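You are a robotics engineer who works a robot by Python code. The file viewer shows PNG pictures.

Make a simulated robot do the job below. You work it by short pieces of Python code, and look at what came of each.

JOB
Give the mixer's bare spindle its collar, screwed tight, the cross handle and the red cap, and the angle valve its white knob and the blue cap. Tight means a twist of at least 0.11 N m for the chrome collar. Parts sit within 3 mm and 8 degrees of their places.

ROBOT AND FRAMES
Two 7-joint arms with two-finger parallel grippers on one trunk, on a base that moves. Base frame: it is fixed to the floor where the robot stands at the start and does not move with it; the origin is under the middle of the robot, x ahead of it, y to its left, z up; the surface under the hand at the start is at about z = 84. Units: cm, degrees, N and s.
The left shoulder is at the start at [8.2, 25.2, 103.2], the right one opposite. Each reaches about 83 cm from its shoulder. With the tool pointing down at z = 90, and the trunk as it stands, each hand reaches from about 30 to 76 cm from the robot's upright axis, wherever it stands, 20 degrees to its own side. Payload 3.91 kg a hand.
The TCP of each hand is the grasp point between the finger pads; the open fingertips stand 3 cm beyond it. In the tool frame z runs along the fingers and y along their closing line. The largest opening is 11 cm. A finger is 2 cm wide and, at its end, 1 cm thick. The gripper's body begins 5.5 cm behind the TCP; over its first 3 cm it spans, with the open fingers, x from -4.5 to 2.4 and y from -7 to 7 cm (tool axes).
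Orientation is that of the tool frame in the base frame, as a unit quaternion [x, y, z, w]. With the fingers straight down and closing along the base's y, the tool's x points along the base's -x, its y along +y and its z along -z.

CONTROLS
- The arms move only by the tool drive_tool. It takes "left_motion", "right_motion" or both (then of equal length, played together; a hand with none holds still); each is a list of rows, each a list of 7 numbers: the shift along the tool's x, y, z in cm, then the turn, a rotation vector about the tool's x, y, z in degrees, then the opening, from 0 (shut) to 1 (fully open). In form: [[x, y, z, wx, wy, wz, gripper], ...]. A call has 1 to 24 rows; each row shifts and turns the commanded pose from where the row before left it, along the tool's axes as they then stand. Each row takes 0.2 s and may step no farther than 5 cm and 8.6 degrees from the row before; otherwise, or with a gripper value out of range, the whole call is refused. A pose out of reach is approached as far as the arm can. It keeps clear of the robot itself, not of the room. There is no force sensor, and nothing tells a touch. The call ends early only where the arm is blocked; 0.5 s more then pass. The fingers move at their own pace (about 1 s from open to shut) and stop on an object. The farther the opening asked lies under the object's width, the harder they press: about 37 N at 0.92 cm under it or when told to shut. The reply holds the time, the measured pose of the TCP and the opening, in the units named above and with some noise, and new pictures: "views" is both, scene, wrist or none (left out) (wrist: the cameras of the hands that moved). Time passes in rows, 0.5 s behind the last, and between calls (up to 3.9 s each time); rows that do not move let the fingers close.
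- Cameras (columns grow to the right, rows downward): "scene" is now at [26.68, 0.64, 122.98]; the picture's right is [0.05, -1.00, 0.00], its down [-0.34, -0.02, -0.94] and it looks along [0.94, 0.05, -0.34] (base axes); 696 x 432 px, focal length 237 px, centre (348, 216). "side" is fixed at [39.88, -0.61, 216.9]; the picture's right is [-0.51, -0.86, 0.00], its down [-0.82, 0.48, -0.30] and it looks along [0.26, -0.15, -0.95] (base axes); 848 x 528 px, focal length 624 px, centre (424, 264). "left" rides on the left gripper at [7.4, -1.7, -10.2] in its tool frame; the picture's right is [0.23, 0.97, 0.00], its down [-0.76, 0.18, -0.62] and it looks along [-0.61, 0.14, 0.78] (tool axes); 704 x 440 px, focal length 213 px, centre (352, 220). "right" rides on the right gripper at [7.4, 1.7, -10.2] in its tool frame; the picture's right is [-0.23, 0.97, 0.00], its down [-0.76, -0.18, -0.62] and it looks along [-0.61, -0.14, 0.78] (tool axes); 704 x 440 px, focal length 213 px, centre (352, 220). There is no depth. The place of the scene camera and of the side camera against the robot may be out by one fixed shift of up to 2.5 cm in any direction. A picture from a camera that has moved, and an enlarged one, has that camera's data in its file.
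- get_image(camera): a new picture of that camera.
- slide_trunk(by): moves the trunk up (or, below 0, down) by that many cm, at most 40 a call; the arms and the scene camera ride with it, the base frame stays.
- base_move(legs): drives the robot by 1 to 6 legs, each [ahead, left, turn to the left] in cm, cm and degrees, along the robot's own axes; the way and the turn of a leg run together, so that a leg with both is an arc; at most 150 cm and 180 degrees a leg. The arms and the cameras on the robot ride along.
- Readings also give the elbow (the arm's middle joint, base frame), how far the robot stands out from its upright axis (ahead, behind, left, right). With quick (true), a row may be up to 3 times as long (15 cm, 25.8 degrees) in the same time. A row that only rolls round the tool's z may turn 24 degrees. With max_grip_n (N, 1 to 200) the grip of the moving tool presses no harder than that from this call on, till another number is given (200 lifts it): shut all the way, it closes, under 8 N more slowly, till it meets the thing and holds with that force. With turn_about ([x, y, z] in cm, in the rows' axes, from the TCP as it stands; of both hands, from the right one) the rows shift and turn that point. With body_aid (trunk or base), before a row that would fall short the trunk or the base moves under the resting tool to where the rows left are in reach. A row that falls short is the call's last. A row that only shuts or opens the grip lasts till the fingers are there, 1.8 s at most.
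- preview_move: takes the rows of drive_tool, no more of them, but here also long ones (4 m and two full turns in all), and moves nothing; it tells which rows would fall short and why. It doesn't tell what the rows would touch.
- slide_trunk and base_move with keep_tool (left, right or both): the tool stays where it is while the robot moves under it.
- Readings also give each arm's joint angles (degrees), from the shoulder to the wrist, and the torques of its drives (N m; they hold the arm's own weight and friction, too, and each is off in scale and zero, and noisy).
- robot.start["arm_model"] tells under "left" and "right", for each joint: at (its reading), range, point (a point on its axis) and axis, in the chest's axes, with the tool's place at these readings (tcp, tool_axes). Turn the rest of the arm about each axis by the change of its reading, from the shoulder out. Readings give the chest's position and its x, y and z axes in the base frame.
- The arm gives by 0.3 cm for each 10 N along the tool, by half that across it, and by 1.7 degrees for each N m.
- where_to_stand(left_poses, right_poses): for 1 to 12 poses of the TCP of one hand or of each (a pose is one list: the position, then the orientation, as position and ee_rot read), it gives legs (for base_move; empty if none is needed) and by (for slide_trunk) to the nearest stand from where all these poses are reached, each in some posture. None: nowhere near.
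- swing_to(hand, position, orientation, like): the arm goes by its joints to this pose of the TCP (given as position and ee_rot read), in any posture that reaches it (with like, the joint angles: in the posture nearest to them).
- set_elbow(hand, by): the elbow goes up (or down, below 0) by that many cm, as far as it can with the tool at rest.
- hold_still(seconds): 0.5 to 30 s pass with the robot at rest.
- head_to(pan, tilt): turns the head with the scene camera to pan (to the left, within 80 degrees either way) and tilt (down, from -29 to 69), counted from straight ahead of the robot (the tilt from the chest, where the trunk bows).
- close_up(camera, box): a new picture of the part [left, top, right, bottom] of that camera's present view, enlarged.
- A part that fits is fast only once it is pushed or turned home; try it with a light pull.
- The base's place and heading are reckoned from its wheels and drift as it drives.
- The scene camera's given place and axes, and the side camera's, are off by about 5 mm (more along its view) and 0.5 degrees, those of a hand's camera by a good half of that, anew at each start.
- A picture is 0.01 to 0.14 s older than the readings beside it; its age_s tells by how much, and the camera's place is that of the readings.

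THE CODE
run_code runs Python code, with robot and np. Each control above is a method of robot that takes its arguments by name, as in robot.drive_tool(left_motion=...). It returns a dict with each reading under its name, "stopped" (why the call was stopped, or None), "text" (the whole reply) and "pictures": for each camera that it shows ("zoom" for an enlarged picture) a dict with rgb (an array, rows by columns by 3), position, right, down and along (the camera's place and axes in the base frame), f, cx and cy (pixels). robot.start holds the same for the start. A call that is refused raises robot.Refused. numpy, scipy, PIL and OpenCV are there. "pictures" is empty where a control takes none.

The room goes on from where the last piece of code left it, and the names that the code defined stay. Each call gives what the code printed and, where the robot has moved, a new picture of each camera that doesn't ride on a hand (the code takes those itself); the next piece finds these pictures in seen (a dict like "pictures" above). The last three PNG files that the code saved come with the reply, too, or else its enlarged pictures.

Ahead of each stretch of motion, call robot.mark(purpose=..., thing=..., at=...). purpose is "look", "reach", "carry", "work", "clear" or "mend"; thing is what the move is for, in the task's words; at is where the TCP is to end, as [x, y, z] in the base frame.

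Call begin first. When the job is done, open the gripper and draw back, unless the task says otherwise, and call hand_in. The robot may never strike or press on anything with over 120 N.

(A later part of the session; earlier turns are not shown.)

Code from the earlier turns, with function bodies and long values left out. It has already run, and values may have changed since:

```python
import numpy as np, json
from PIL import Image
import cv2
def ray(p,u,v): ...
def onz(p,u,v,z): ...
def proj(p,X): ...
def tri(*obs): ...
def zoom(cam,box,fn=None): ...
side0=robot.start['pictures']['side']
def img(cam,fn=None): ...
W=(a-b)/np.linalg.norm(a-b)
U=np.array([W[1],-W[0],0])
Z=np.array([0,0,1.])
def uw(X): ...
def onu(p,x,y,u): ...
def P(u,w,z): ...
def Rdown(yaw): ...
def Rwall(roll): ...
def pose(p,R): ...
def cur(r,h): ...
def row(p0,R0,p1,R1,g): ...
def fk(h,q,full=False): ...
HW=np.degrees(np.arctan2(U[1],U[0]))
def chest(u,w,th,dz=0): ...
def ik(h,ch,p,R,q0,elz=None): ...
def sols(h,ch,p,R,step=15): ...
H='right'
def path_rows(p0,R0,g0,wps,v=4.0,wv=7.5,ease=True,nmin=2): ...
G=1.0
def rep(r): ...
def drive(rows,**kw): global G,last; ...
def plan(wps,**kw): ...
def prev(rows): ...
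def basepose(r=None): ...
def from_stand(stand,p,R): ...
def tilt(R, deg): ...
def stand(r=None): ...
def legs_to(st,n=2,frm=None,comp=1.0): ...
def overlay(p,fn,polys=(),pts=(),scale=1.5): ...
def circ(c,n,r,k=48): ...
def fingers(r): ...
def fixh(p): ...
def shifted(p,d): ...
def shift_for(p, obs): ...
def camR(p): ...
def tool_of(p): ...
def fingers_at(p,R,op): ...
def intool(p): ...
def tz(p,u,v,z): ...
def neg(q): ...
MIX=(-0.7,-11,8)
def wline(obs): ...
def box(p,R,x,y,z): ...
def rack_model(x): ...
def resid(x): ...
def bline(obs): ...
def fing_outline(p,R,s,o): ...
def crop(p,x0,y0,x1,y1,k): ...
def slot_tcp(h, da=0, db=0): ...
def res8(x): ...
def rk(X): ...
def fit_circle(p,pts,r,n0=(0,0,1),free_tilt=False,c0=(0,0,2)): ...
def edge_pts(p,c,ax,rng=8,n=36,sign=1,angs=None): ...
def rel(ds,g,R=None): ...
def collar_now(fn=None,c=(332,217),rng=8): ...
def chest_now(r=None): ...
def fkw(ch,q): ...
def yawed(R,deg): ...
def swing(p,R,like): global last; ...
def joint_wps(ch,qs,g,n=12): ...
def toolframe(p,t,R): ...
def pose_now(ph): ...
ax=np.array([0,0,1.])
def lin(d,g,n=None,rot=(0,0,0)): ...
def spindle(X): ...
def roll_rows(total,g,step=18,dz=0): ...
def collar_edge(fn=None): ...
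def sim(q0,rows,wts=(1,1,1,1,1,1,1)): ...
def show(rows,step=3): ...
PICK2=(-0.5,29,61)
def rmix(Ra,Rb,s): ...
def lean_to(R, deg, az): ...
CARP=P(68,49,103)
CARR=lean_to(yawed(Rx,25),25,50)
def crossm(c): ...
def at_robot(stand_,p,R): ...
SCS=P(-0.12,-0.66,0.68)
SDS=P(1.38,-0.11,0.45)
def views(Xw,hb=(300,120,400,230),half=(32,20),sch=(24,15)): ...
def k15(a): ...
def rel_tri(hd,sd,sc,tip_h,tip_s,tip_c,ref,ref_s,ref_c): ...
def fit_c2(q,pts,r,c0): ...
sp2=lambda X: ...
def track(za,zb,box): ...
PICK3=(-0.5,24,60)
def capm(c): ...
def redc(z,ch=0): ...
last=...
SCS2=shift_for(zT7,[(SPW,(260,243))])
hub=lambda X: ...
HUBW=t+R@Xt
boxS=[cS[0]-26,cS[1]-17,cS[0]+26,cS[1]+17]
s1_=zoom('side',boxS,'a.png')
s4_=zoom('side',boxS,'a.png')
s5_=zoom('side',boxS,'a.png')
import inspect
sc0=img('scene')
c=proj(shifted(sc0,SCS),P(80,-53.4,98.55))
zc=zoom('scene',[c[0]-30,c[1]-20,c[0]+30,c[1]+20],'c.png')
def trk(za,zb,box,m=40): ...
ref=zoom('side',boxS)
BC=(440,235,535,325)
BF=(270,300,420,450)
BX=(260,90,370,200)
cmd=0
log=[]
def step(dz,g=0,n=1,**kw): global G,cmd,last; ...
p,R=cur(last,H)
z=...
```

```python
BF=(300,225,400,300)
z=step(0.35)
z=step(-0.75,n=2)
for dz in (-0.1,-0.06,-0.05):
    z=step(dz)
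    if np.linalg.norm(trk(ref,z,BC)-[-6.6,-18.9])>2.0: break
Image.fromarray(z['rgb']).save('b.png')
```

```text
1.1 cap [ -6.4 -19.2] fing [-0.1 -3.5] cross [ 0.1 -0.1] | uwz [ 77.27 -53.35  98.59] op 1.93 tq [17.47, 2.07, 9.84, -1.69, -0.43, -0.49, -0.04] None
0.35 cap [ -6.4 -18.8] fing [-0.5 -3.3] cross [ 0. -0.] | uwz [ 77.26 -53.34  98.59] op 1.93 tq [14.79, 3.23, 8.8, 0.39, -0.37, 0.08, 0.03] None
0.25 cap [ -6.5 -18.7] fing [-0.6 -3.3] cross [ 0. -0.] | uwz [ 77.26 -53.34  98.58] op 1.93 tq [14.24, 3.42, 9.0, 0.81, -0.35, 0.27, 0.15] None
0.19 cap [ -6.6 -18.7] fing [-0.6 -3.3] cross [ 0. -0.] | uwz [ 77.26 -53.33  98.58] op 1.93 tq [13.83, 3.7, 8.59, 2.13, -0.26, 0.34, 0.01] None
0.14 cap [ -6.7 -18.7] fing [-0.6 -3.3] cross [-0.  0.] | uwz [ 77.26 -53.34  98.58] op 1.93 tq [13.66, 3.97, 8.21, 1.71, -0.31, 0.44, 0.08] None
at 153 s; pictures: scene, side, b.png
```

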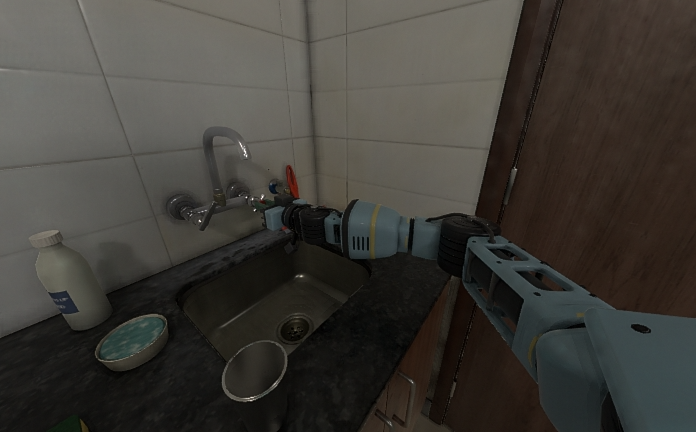

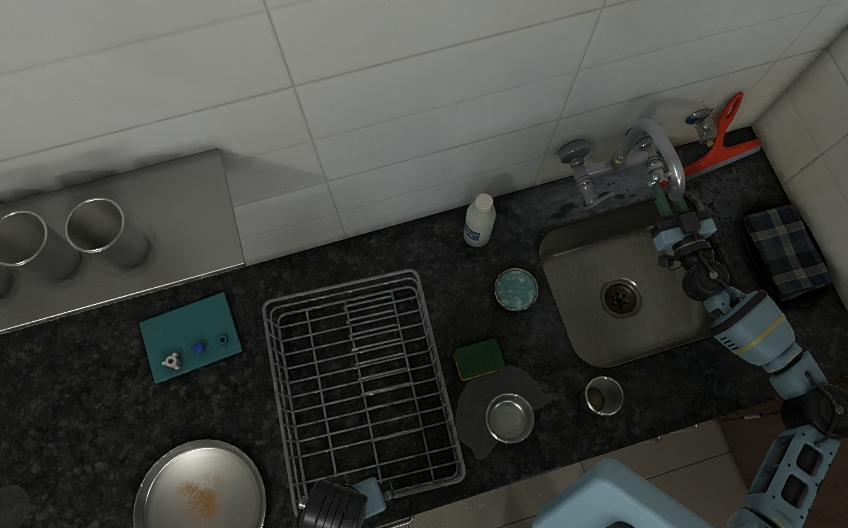

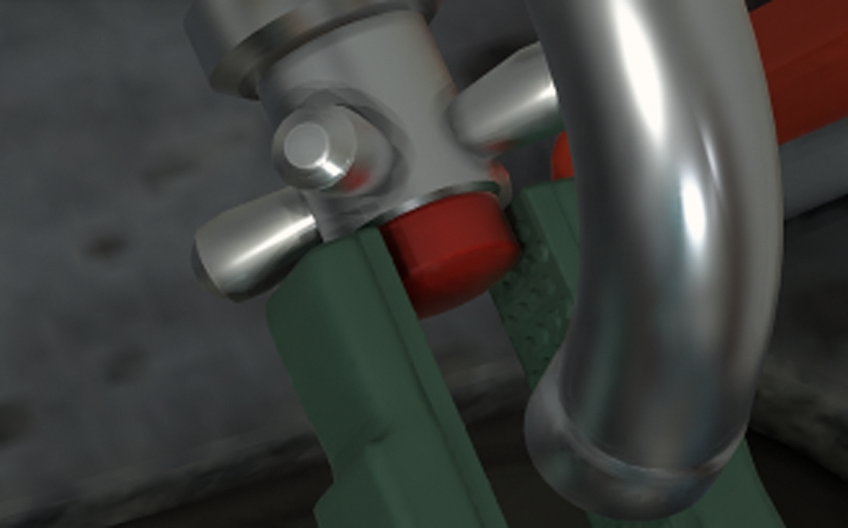

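```python
sc0=img('scene'); c=proj(shifted(sc0,SCS),P(86,-67.8,97.7)); print(c)
vc=zoom('scene',[c[0]-24,c[1]-15,c[0]+24,c[1]+15],'a.png')
c=proj(shifted(side0,SDS),P(86,-67.8,97.7)); print(c)
vs=zoom('side',[c[0]-32,c[1]-20,c[0]+32,c[1]+20],'b.png')
ks=zoom('side',[150,335,214,375],'c.png')
print(SDS,SCS,SCS2,HUBW)
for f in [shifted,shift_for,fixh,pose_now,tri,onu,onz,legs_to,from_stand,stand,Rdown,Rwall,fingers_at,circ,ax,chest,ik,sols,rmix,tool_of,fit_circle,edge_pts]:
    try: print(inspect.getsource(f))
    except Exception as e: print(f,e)
```

```text
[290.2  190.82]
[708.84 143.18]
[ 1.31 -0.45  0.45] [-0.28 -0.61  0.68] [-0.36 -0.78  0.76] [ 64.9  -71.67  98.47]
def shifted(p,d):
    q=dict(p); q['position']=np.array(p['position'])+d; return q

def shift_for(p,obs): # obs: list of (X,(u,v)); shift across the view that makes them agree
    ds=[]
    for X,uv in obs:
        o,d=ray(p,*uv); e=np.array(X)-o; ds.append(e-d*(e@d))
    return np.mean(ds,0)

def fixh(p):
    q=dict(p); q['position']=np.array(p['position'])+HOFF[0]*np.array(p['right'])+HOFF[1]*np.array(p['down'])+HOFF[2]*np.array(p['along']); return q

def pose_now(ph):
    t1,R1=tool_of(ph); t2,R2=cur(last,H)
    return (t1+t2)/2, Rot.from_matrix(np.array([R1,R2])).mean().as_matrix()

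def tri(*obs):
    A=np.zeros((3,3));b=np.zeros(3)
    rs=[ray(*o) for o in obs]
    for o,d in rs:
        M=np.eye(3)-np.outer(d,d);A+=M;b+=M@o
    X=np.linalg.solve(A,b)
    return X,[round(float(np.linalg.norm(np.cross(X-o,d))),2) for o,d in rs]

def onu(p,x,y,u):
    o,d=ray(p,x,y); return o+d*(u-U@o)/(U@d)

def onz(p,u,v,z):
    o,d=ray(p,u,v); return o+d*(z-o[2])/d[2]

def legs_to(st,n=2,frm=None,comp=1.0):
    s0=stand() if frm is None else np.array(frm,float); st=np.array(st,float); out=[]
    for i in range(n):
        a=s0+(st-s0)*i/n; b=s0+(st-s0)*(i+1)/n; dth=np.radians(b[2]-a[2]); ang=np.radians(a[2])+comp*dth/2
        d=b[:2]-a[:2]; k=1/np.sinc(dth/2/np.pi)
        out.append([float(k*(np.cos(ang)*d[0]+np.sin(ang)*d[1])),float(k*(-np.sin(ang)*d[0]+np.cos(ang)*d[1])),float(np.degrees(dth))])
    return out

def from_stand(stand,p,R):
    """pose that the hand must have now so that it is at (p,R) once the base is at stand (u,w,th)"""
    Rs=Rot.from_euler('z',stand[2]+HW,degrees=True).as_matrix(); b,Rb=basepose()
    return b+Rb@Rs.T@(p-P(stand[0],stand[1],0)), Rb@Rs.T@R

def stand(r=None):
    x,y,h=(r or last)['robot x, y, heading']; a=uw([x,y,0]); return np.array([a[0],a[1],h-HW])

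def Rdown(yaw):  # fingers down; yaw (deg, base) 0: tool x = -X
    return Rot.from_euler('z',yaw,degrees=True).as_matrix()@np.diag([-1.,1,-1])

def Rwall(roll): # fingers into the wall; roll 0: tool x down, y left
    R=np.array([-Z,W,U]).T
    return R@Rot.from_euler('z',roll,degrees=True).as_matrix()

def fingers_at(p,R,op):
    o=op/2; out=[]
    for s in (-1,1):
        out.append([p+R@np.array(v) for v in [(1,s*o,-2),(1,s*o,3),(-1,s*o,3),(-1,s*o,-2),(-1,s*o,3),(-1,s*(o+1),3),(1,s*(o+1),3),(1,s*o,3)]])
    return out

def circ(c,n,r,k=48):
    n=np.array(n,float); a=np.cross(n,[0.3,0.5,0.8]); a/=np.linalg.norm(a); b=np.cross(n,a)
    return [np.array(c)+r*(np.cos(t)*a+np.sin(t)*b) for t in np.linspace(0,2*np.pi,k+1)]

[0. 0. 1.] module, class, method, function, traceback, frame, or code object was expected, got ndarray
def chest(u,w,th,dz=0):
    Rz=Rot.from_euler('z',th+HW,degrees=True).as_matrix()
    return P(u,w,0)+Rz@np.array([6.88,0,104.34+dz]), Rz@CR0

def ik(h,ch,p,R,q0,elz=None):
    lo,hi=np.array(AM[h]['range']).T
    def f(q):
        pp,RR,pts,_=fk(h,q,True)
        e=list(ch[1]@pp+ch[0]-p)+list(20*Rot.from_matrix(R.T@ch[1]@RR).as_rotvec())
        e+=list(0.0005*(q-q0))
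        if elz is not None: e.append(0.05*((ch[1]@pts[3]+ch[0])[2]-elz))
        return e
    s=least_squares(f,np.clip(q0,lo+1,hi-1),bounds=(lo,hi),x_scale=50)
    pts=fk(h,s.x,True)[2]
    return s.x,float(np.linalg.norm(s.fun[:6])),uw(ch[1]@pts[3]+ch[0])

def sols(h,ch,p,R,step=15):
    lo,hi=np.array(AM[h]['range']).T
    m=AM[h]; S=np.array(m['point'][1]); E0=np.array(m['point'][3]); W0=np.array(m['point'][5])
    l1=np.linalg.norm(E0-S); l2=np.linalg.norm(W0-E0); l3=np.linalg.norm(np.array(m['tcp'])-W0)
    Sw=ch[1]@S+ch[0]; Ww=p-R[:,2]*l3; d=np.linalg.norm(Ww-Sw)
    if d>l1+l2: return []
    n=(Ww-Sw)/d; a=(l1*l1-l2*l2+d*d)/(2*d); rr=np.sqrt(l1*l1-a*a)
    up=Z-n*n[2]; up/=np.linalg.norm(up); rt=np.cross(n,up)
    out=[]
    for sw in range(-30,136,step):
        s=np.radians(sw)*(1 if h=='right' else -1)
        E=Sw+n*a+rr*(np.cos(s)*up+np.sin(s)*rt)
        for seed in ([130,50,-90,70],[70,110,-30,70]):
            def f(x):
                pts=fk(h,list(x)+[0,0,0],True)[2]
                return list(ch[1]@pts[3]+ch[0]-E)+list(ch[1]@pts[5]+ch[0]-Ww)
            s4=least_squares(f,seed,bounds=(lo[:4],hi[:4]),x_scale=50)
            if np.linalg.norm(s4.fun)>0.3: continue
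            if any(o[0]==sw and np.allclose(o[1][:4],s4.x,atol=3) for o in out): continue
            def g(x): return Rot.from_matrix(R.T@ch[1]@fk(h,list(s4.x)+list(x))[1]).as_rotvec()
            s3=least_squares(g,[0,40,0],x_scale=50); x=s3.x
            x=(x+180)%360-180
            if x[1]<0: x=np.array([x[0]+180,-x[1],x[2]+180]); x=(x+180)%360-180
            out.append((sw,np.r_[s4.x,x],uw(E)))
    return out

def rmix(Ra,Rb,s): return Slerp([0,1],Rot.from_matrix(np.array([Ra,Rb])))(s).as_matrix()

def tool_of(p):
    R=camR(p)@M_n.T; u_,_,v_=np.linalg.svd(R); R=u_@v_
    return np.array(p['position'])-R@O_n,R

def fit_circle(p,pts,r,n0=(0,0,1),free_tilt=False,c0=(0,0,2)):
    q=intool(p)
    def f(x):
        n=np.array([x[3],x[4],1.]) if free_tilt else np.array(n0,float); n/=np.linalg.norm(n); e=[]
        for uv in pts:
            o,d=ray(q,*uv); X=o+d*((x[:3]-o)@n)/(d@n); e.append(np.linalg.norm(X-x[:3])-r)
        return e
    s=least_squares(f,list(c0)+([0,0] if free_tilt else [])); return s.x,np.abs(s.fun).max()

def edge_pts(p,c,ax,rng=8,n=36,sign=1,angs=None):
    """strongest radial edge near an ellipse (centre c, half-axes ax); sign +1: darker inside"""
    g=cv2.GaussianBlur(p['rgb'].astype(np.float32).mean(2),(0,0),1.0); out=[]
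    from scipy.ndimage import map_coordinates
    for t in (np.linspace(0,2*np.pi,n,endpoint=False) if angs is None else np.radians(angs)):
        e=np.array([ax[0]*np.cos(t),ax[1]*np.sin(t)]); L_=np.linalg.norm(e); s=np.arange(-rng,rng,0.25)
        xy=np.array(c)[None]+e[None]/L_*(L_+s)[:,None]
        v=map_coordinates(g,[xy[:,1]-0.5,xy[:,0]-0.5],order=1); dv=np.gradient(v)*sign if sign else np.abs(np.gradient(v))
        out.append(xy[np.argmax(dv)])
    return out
at 153 s; pictures: a.png, b.png, c.png
```

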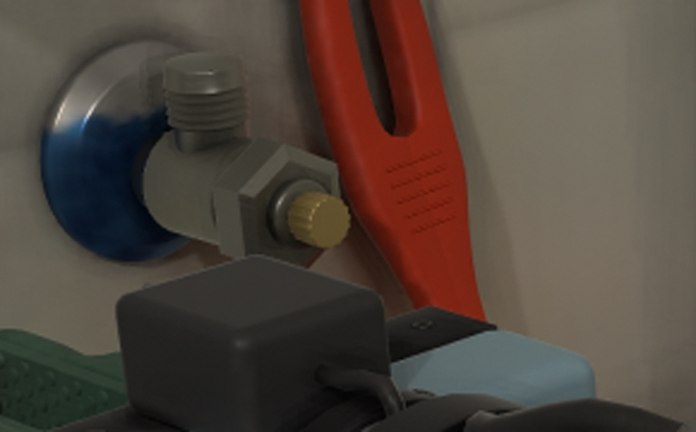

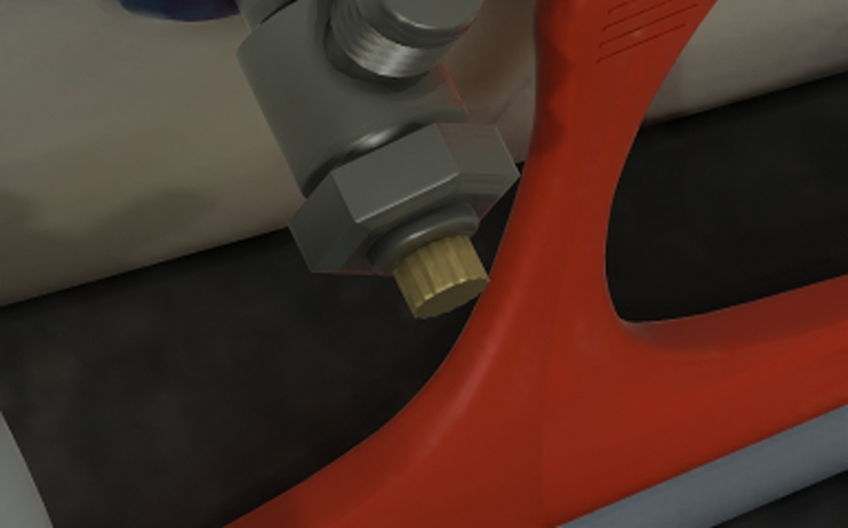

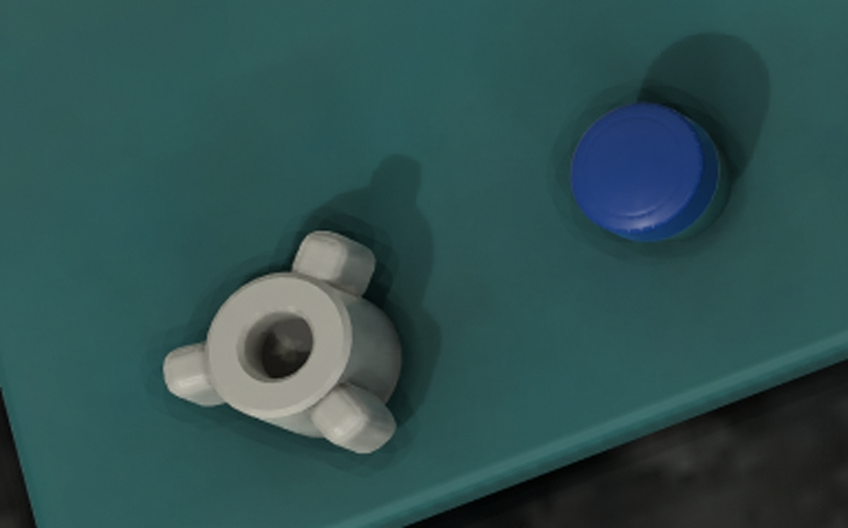

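```python
t,R=cur(last,H)
hubf=t+R@np.array([0,0,3.15]); print('hub face',uw(hubf))
X,e=tri((shifted(vc,SCS2),326,221),(shifted(vs,SDS),452,298)); print('valve',uw(X),e)
# same for the cap, to see the drift of both cameras
zcap=zoom('side',boxS)
Xc,e=tri((shifted(zc,SCS2),345,208),(shifted(ref,SDS),458,268)); print('cap dome-ish',uw(Xc),e, 'tool',uw(t+R@np.array([0,0,2.3])))
sk=shifted(ks,SDS)
Kc=onz(sk,279,344,87.1); print('knob',uw(Kc))
for uv in [(168,371),(322,236),(360,441)]:
    for zz in (86.9,):
        d=onz(sk,*uv,zz)-Kc; a=np.array([d@U,d@W]); print(uv,np.linalg.norm(a).round(2),np.degrees(np.arctan2(a[1],a[0])).round(1))
print('blue',uw(onz(sk,637,164,87.0)))
print(PICK2,PICK3,MIX,CARP,CARR, uw(CARP))
q0=np.array(last['right_joint angles'])
for st in [(-0.7,-11,8),(-0.7,-16,5),(-0.7,-19,8),(-0.7,-20,10),(-0.7,-22,8),(-0.7,-24,8),(0,-18,2),(0,-20,5)]:
    for u in (83.0,):
        q,e,E=ik('right',chest(*st),P(u,-67.5,97.7),Rwall(0),q0,elz=100); print(st,u,q.round(),round(e,2),E.round(1))
```

```text
hub face [ 80.41 -53.32  98.58]
valve [ 85.32 -67.3   98.11] [0.46, 0.46]
cap dome-ish [ 79.04 -53.45  99.39] [0.37, 0.37] tool [ 79.56 -53.33  98.58]
knob [74.51 54.15 87.1 ]
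(168, 371) 1.83 86.3
(322, 236) 1.79 -28.8
(360, 441) 2.04 -153.5
blue [75.8  48.25 87.  ]
(-0.5, 29, 61) (-0.5, 24, 60) (-0.7, -11, 8) [ 78.01  30.66 103.  ] [[-0.94 -0.06  0.34]
 [ 0.02  0.97  0.25]
 [-0.35  0.24 -0.91]] [ 68.  49. 103.]
(-0.7, -11, 8) 83.0 [113.  58. -79.  39.  13.  12.  72.] 0.0 [ 34.6 -58.5  99.9]
(-0.7, -16, 5) 83.0 [113.  55. -80.  49.  66.   3.  19.] 0.0 [ 33.4 -63.9  99.7]
(-0.7, -19, 8) 83.0 [112.  61. -81.  60. -36.  -7. 122.] 0.0 [ 33.2 -67.7  99.9]
(-0.7, -20, 10) 83.0 [111.  65. -80.  64. -29.  -9. 115.] 0.0 [ 33.3 -69.  100. ]
(-0.7, -22, 8) 83.0 [113.  61. -82.  65. -23. -12. 109.] 0.0 [ 33.4 -70.6 100. ]
(-0.7, -24, 8) 83.0 [113.  60. -82.  67. -19. -15. 105.] 0.0 [ 33.6 -72.4 100. ]
(0, -18, 2) 83.0 [115.  51. -83.  52. -56.  -5. 141.] 0.0 [ 33.3 -66.1  99.9]
(0, -20, 5) 83.0 [114.  57. -83.  60. -29.  -9. 115.] 0.0 [ 33.3 -68.8  99.9]
at 153 s; pictures: 416_zoom.png
```

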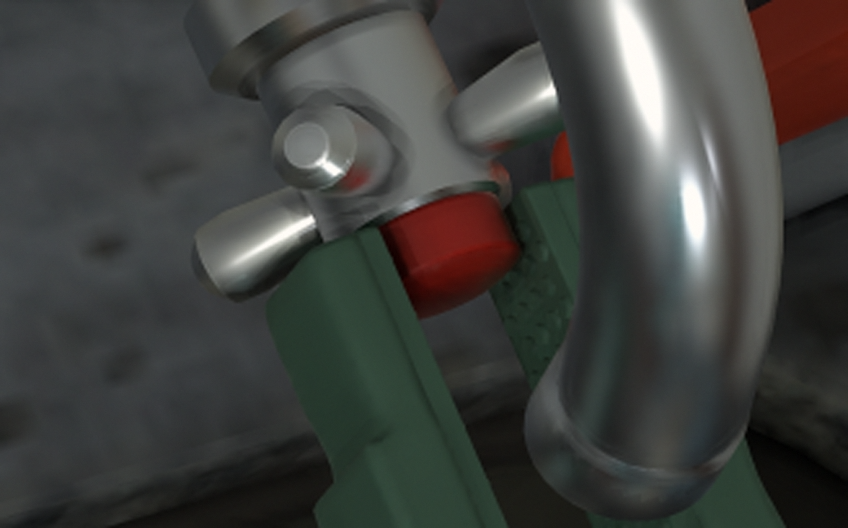

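```python
pc,Rc=from_stand(PICK2,CARP,CARR)
robot.mark(purpose='clear',thing='red cap',at=[float(x) for x in pc])
last=robot.drive_tool(right_motion=[[0,0,0.16,0,0,0,0],[0,0,0,0,0,0,0.3]]); G=0.3; rep(last)
z=zoom('side',boxS,'b.png'); print('cap',trk(ref,z,BC))
pt,Rt=cur(last,H)
rows=path_rows(pt,Rt,0.3,[(pt-U*4,Rt,0.3),(P(69,-54,99.8),rmix(Rt,Rc,0.3),0.35),(pc,Rc,0.46)])
show(rows); print(uw(pc))
if np.linalg.norm(trk(ref,z,BC)-[-6.6,-18.9])<2.5:
    drive(rows)
    z=zoom('side',boxS,'c.png'); print('cap',trk(ref,z,BC))
    sc0=img('scene'); c=proj(shifted(sc0,SCS),P(80,-53.4,98.55)); zc=zoom('scene',[c[0]-30,c[1]-20,c[0]+30,c[1]+20],'a.png')
```

```text
t 154.0 stop None | uwz [ 77.26 -53.29  98.58] open 3.34 | q [107.  67. -75.  84. -10. -23.  93.] elbow [ 28.9 -62.8  99.8] | tq [13.99, 4.56, 8.91, 0.53, -0.39, 0.04, -0.03] | base [-4.17, -10.74, -7.3]
   ["right joints allow a turn about the tool's z of: [310.0, -320.0]"]
cap [ -4.6 -19.7]
    2 [111.  76. -79.  99.   8. -32.  85.] tcp [ 71.4 -53.4  99. ] elbow [ 24.4 -65.3 101.9] wrist [ 53. -53. 101.]
    5 [122.  79. -80. 104.  45. -51.  65.] tcp [ 67.3 -54.1 100.4] elbow [ 23.1 -66.  104. ] wrist [ 50. -52. 109.]
    8 [129.  80. -76. 105.  67. -74.  62.] tcp [ 61.8 -54.6 101.8] elbow [ 22.6 -66.2 105.3] wrist [ 49. -53. 115.]
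    11 [134.  80. -73. 102.  82. -93.  65.] tcp [ 55.9 -55.  103. ] elbow [ 22.3 -66.2 106.2] wrist [ 47. -54. 120.]
    12 [134.  80. -73. 102.  84. -96.  66.] tcp [ 55.1 -55.  103.2] elbow [ 22.3 -66.2 106.3] wrist [ 47. -54. 120.]
    min elbow z 100.1
[ 55.08 -55.08 103.  ]
t 157.2 stop None | uwz [ 55.29 -55.18 102.95] open 5.02 | q [136.  80. -74. 102.  84. -95.  66.] elbow [ 21.9 -66.4 106.2] | tq [9.22, -3.28, 7.15, -0.85, -0.25, 0.52, -0.03] | base [-4.17, -10.74, -7.3]
   ["right joints allow a turn about the tool's z of: [100.0, -230.0]"]
cap [ -1.9 -18.9]
at 157 s; pictures: scene, side, b.png, c.png, a.png
```

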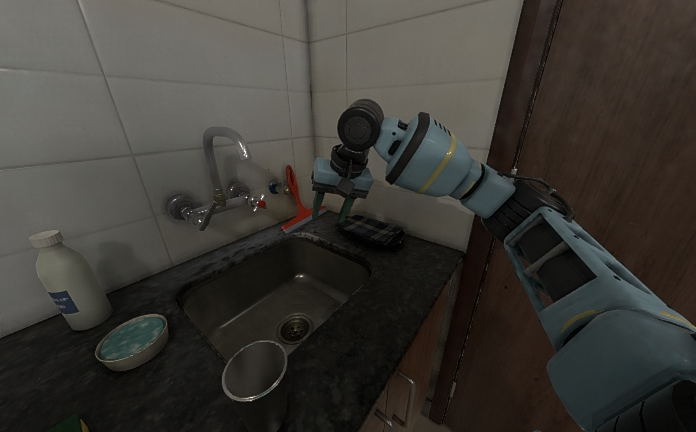

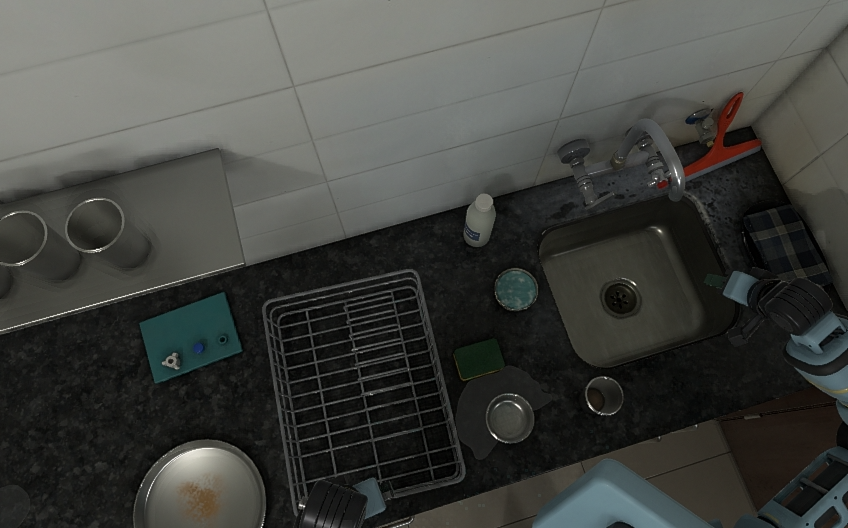

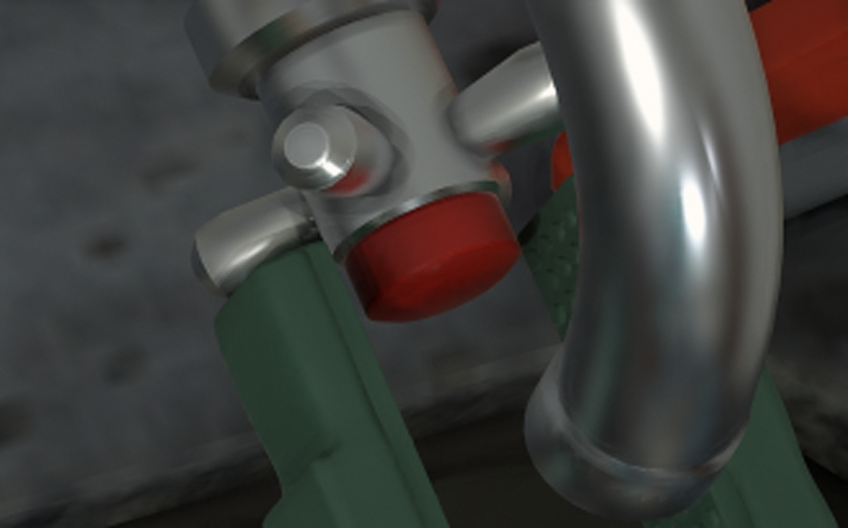

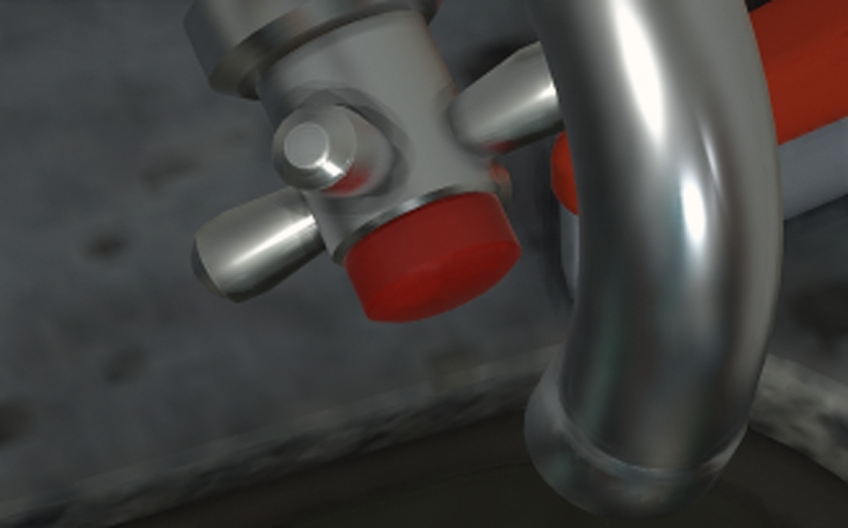

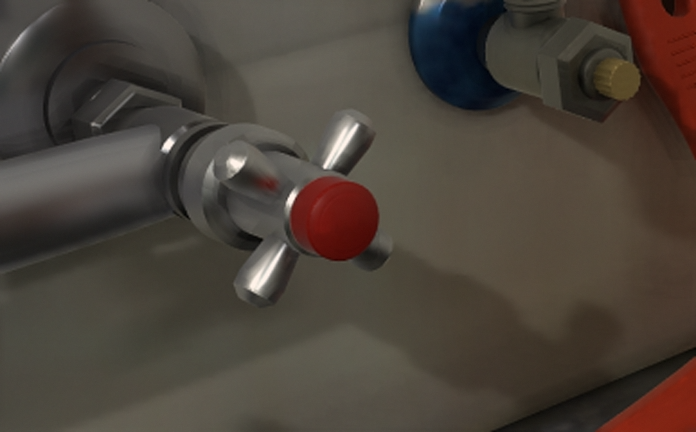

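```python
CAPW=hubf-U*0.8
dS=shift_for(z,[(CAPW,(443,280))]); dC=shift_for(zc,[(CAPW,(343,219))])
SDS2=SDS+shift_for(shifted(z,SDS),[(CAPW,(443,280))]); SCS3=SCS2+shift_for(shifted(zc,SCS2),[(CAPW,(343,219))])
X,e=tri((shifted(zc,SCS3),624,80),(shifted(vs,SDS2),452,298)); print(SDS2,SCS3,'valve',uw(X),e,'rel',uw(X)-uw(CAPW)); VALVE=X
robot.mark(purpose='reach',thing='white knob',at=[float(x) for x in P(73.3,55.7,88.6)])
last=robot.base_move(legs=legs_to(PICK2,2)); rep(last); print(stand())
zk=img('right','a.png')
c=proj(fixh(zk),P(73.3,55.7,87.1)); print(c)
zk=zoom('right',[c[0]-48,c[1]-30,c[0]+48,c[1]+30],'b.png')
```

```text
[2.   0.01 0.31] [-0.44 -0.77  0.59] valve [ 85.87 -67.35  97.61] [0.05, 0.05] rel [  6.26 -14.02  -0.97]
t 161.3 stop None | uwz [ 67.95  51.04 102.96] open 5.02 | q [136.  80. -74. 102.  84. -95.  66.] elbow [ 58.3  17.6 106.3] | tq [9.23, -3.31, 7.38, -0.58, -0.18, 0.52, 0.0] | base [7.19, 29.01, 47.8]
[-0.21 29.89 62.12]
[342.35 132.89]
at 161 s; pictures: scene, side, a.png, b.png
```

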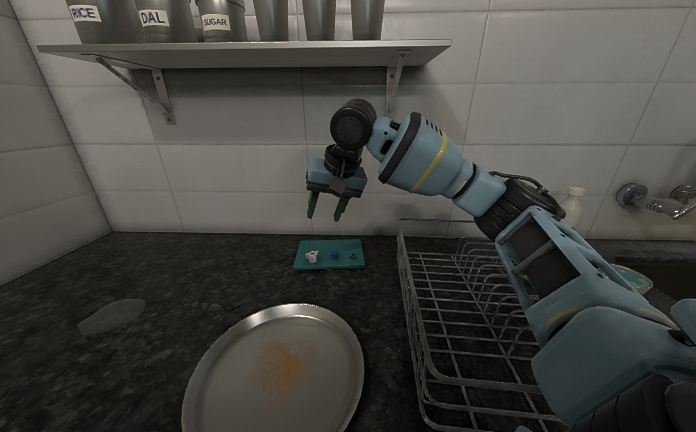

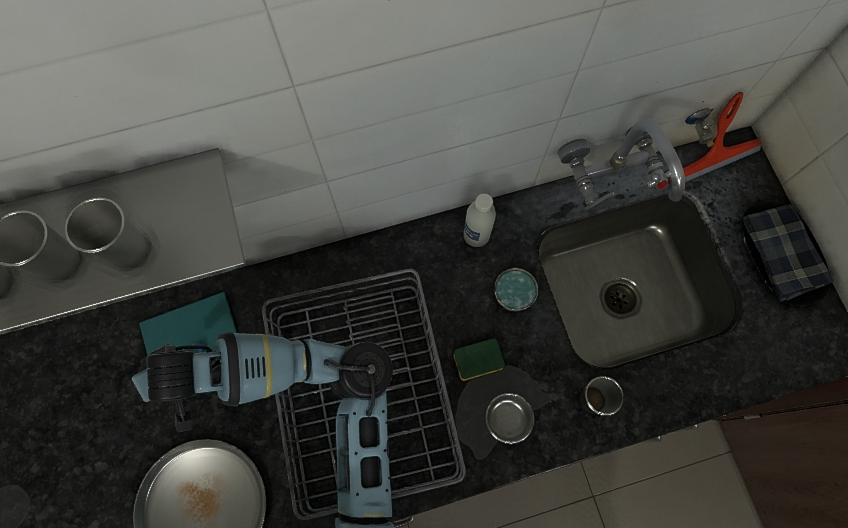

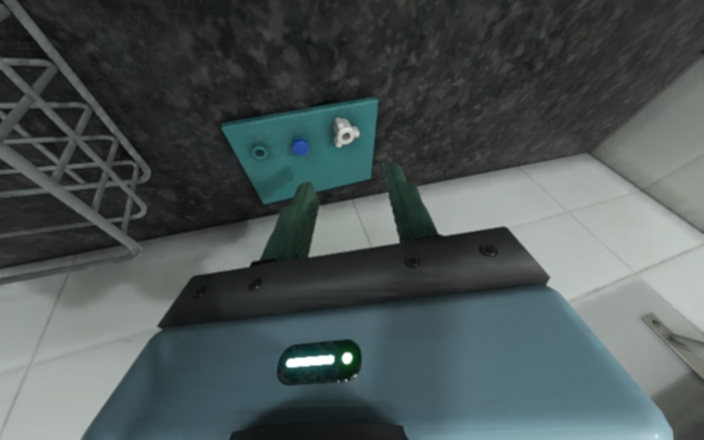

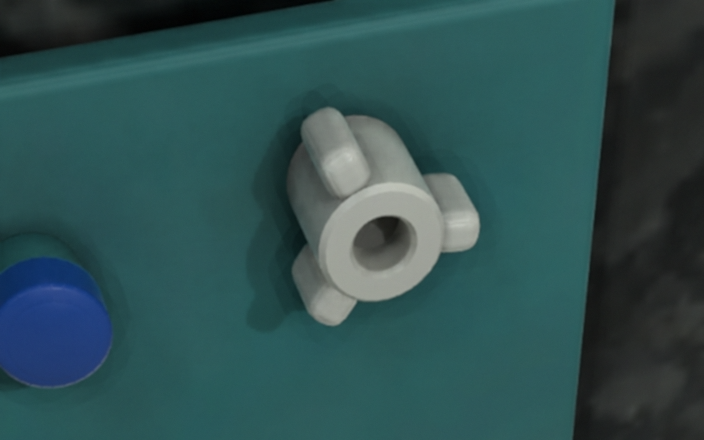

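```python
hk=fixh(zk)
sc0=img('scene'); c=proj(shifted(sc0,SCS2),P(73.3,55.7,86.3)); sk2=zoom('scene',[c[0]-16,c[1]-10,c[0]+16,c[1]+10],'c.png')
def knobm(c,a0,R=None):
    # c top centre, a0 wing angle (wall frame), model upright
    out=[circ(c,Z,1.15),circ(c,Z,0.58),circ(c-Z*2.1,Z,1.22)]
    for k in range(3):
        a=np.radians(a0+120*k); e=np.cos(a)*U+np.sin(a)*W; n=np.cross(Z,e)
        out.append([c+e*1.15+n*.35-Z*.1,c+e*1.95+n*.35-Z*.1,c+e*1.95-n*.35-Z*.1,c+e*1.15-n*.35-Z*.1,c+e*1.95-n*.35-Z*.1,c+e*1.95-n*.35-Z*1.4,c+e*1.95+n*.35-Z*1.4,c+e*1.95+n*.35-Z*.1])
    return out
Kc=onz(hk,382,243,87.15); print(uw(Kc))
overlay(hk,'a.png',knobm(Kc,88))
```

```text
[73.77 56.22 87.15]
at 161 s; pictures: c.png, a.png
```

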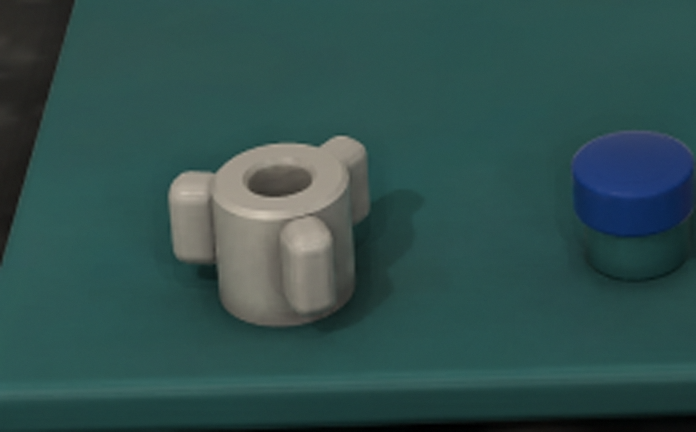

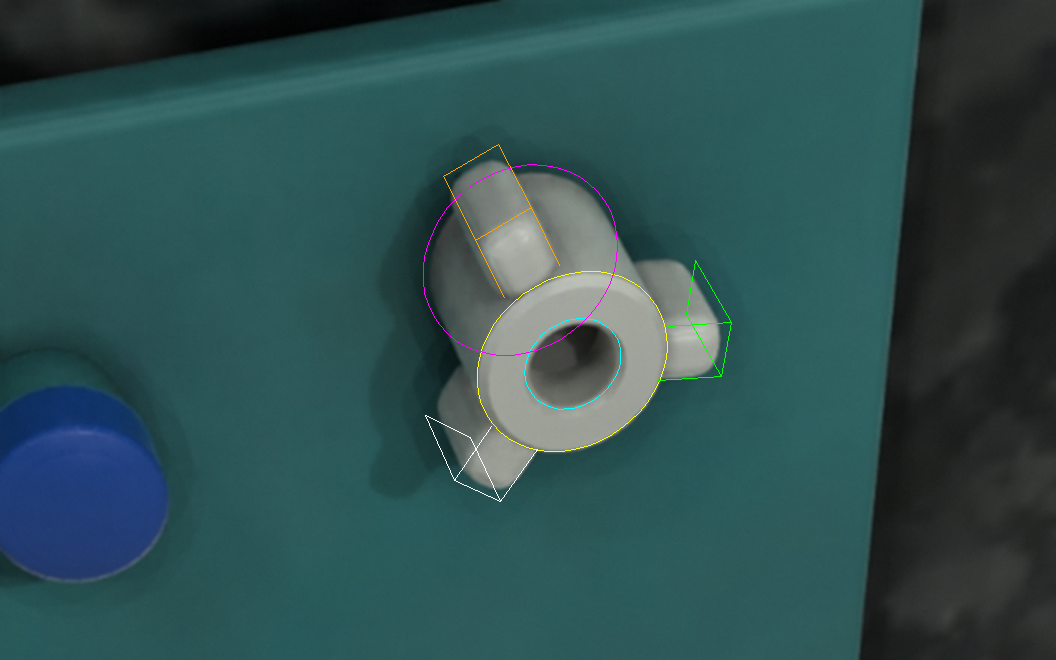

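```python
ew=np.cos(np.radians(88))*U+np.sin(np.radians(88))*W
Rg=Rdown(HW-2); pg=Kc+ew*0.375+Z*1.55; ph=Kc+ew*0.375+Z*5.0
pt,Rt=cur(last,H)
rows=plan([(ph-U*1.5+[0,0,4.5],rmix(Rt,Rg,0.85),0.46),(ph,Rg,0.46)]); show(rows); print(prev(rows))
```

```text
2 [ 134.   68.  -77.   85.   85. -101.   69.] tcp [ 70.3  55.  100.6] elbow [ 59.2  24.4 107.2] wrist [ 67.  52. 119.]
    5 [ 129.   59.  -81.   65.   86. -102.   69.] tcp [73.5 56.5 93.6] elbow [ 59.   29.8 105.9] wrist [ 73.  56. 113.]
    6 [ 127.   59.  -82.   63.   86. -101.   68.] tcp [73.9 56.4 92.2] elbow [ 59.   30.  105.5] wrist [ 74.  56. 111.]
    min elbow z 105.5
7 rows: every row is in reach
None
at 161 s; pictures: scene, side
```

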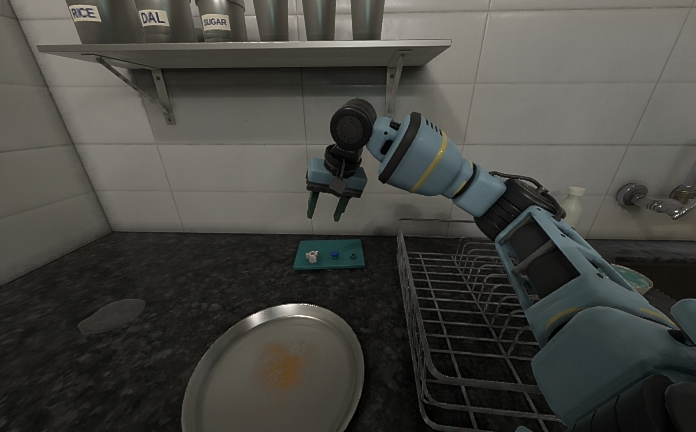

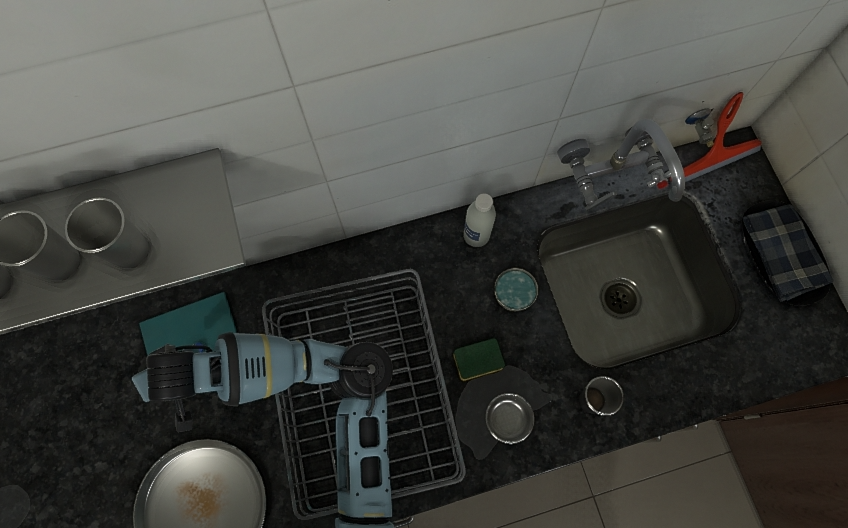

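```python
robot.mark(purpose='reach',thing='white knob',at=[float(x) for x in pg])
drive(rows)
zk1=zoom('right',(280,110,420,210)); hk1=fixh(zk1)
t,R=pose_now(zk1)
overlay(hk1,'a.png',knobm(Kc,88)+fingers_at(t,R,last['right_opening']))
sc0=img('scene'); c=proj(shifted(sc0,SCS2),Kc+Z*1); sk3=zoom('scene',[c[0]-24,c[1]-15,c[0]+24,c[1]+15])
SCK=SCS2+shift_for(shifted(sk2,SCS2),[(Kc,(279,180))]); print(SCK)
overlay(shifted(sk3,SCK),'b.png',knobm(Kc,88)+fingers_at(t,R,last['right_opening']))
```

```text
t 163.6 stop None | uwz [73.91 56.34 92.17] open 5.02 | q [ 128.   59.  -82.   63.   87. -101.   68.] elbow [ 58.8  30.2 105.4] | tq [16.01, -0.97, 6.99, 0.57, 0.08, 0.14, -0.1] | base [7.19, 29.05, 47.8]
   ["right joints allow a turn about the tool's z of: [100.0, -240.0]"]
[-0.17 -1.42  1.06]
at 164 s; pictures: scene, side, a.png, b.png
```

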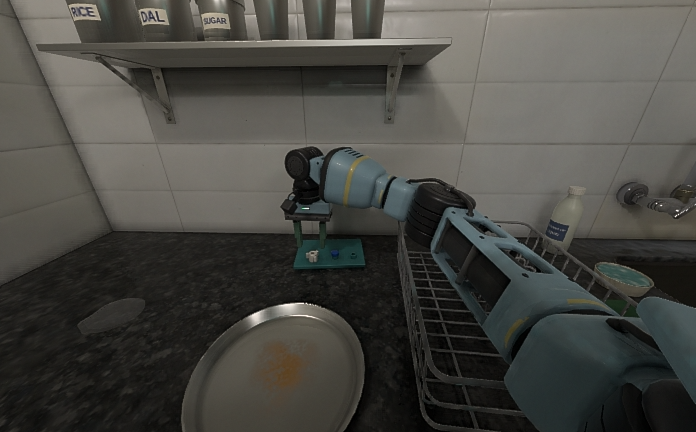

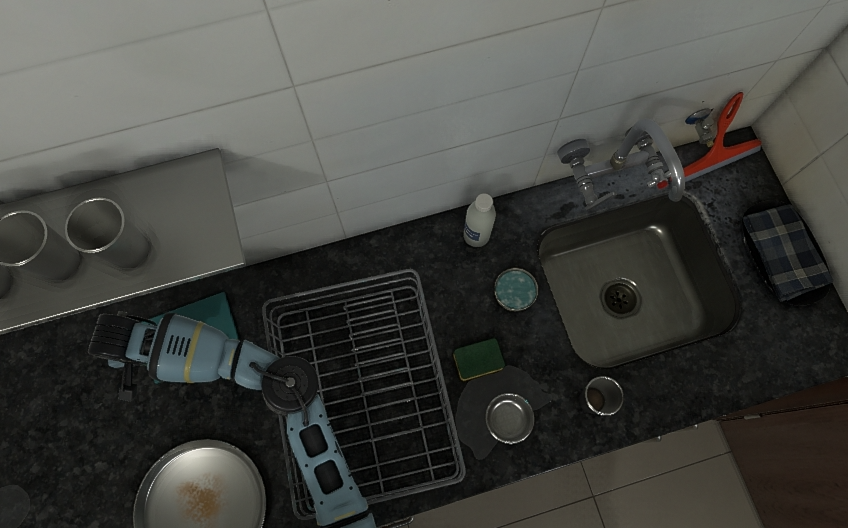

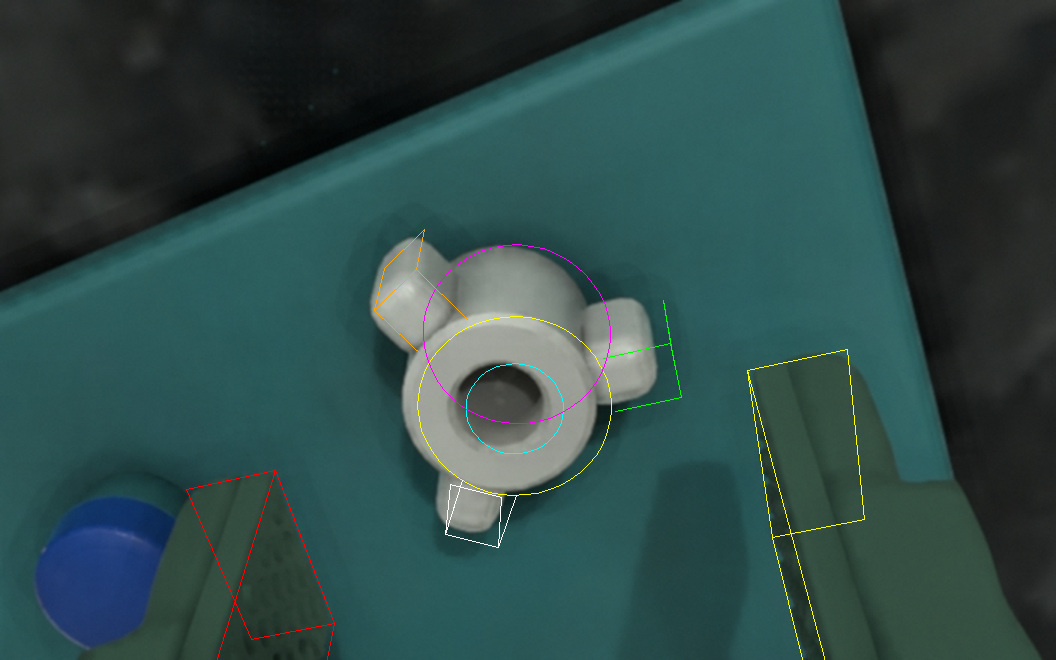

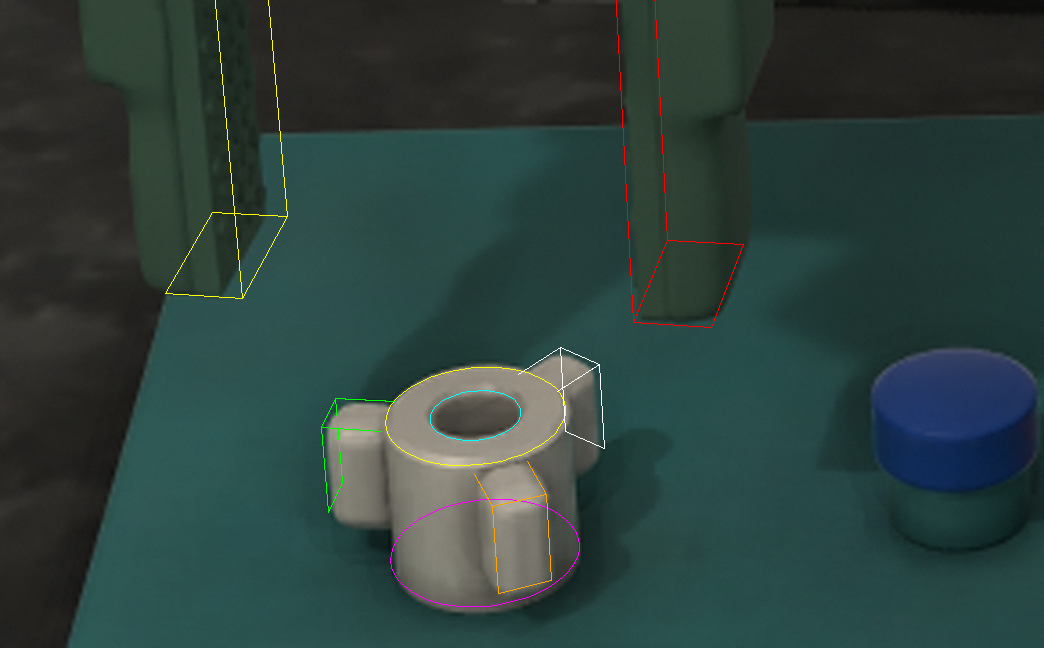

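```python
Kc1=onz(hk1,499/1.5,403/1.5,87.15); print(uw(Kc1),uw(Kc))
kt=R.T@(Kc1-t); print('in tool',kt)
pg=Kc1+ew*0.37+Z*1.55
rows=plan([(pg,Rg,0.46)],v=2.0); 
drive(rows)
zk2=zoom('right',(280,130,420,230)); t,R=pose_now(zk2); overlay(fixh(zk2),'a.png',knobm(Kc1,88)+fingers_at(t,R,last['right_opening']))
```

```text
[73.64 56.06 87.15] [73.77 56.22 87.15]
in tool [ 0.25 -0.31  5.11]
t 164.5 stop None | uwz [73.67 56.66 88.71] open 5.02 | q [124.  60. -82.  65.  86. -98.  69.] elbow [ 59.1  29.7 103.9] | tq [15.6, 0.54, 7.25, 0.34, 0.12, 0.22, -0.04] | base [7.19, 29.05, 47.8]
   ["right joints allow a turn about the tool's z of: [100.0, -240.0]"]
at 164 s; pictures: scene, side, a.png
```

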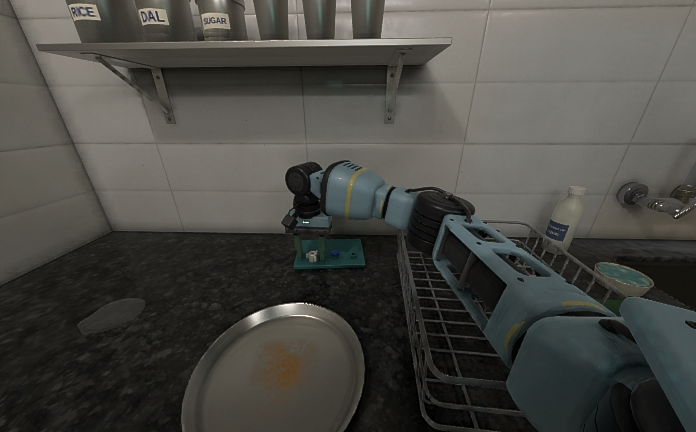

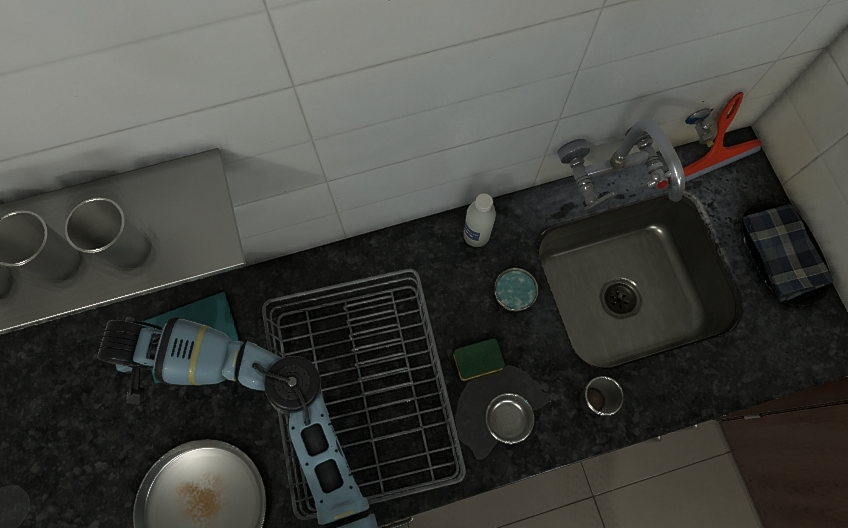

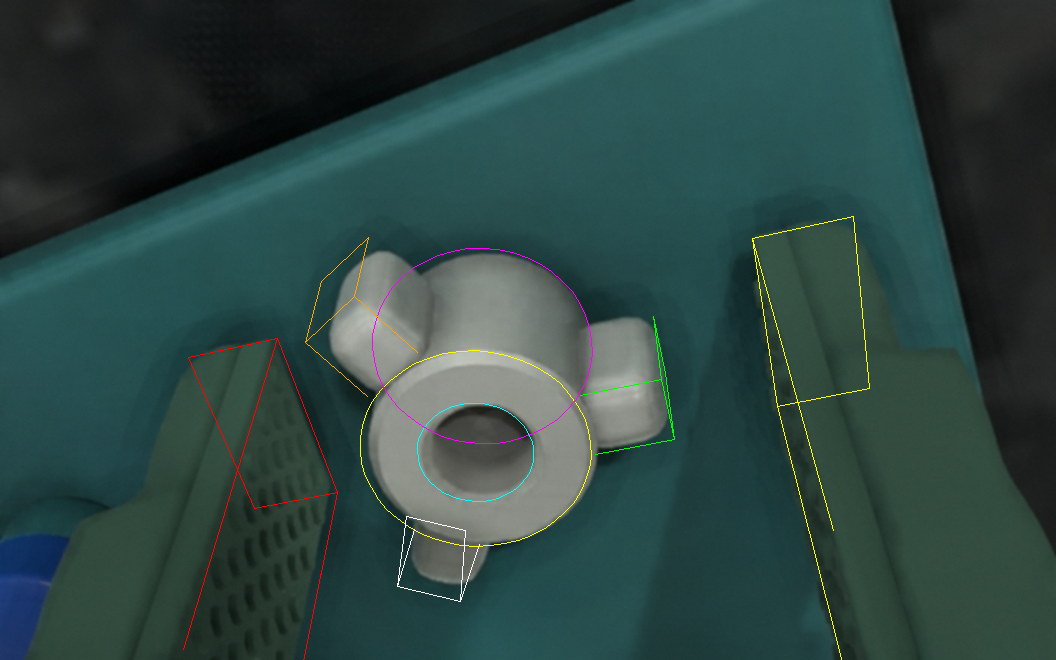

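```python
kt=onz(toolframe(fixh(zk2),t,R),481/1.5,454/1.5,1.56); print(kt)
drive([[float(kt[0])*0.7,float(kt[1]+0.37),0,0,0,0,0.36],[0,0,0,0,0,0,0]])
zk3=zoom('right',(280,130,420,230),'a.png')
sc0=img('scene'); c=proj(shifted(sc0,SCS2),Kc); sk3=zoom('scene',[c[0]-24,c[1]-15,c[0]+24,c[1]+15],'b.png')
```

```text
[ 0.02 -0.51  1.56]
t 165.2 stop None | uwz [73.58 56.49 88.85] open 2.92 | q [124.  60. -82.  66.  86. -98.  69.] elbow [ 59.   29.3 103.9] | tq [15.42, -0.46, 6.91, 0.25, 0.0, 0.09, -0.06] | base [7.19, 29.05, 47.8]
   ["right joints allow a turn about the tool's z of: [100.0, -240.0]"]
at 165 s; pictures: scene, side, a.png, b.png
```

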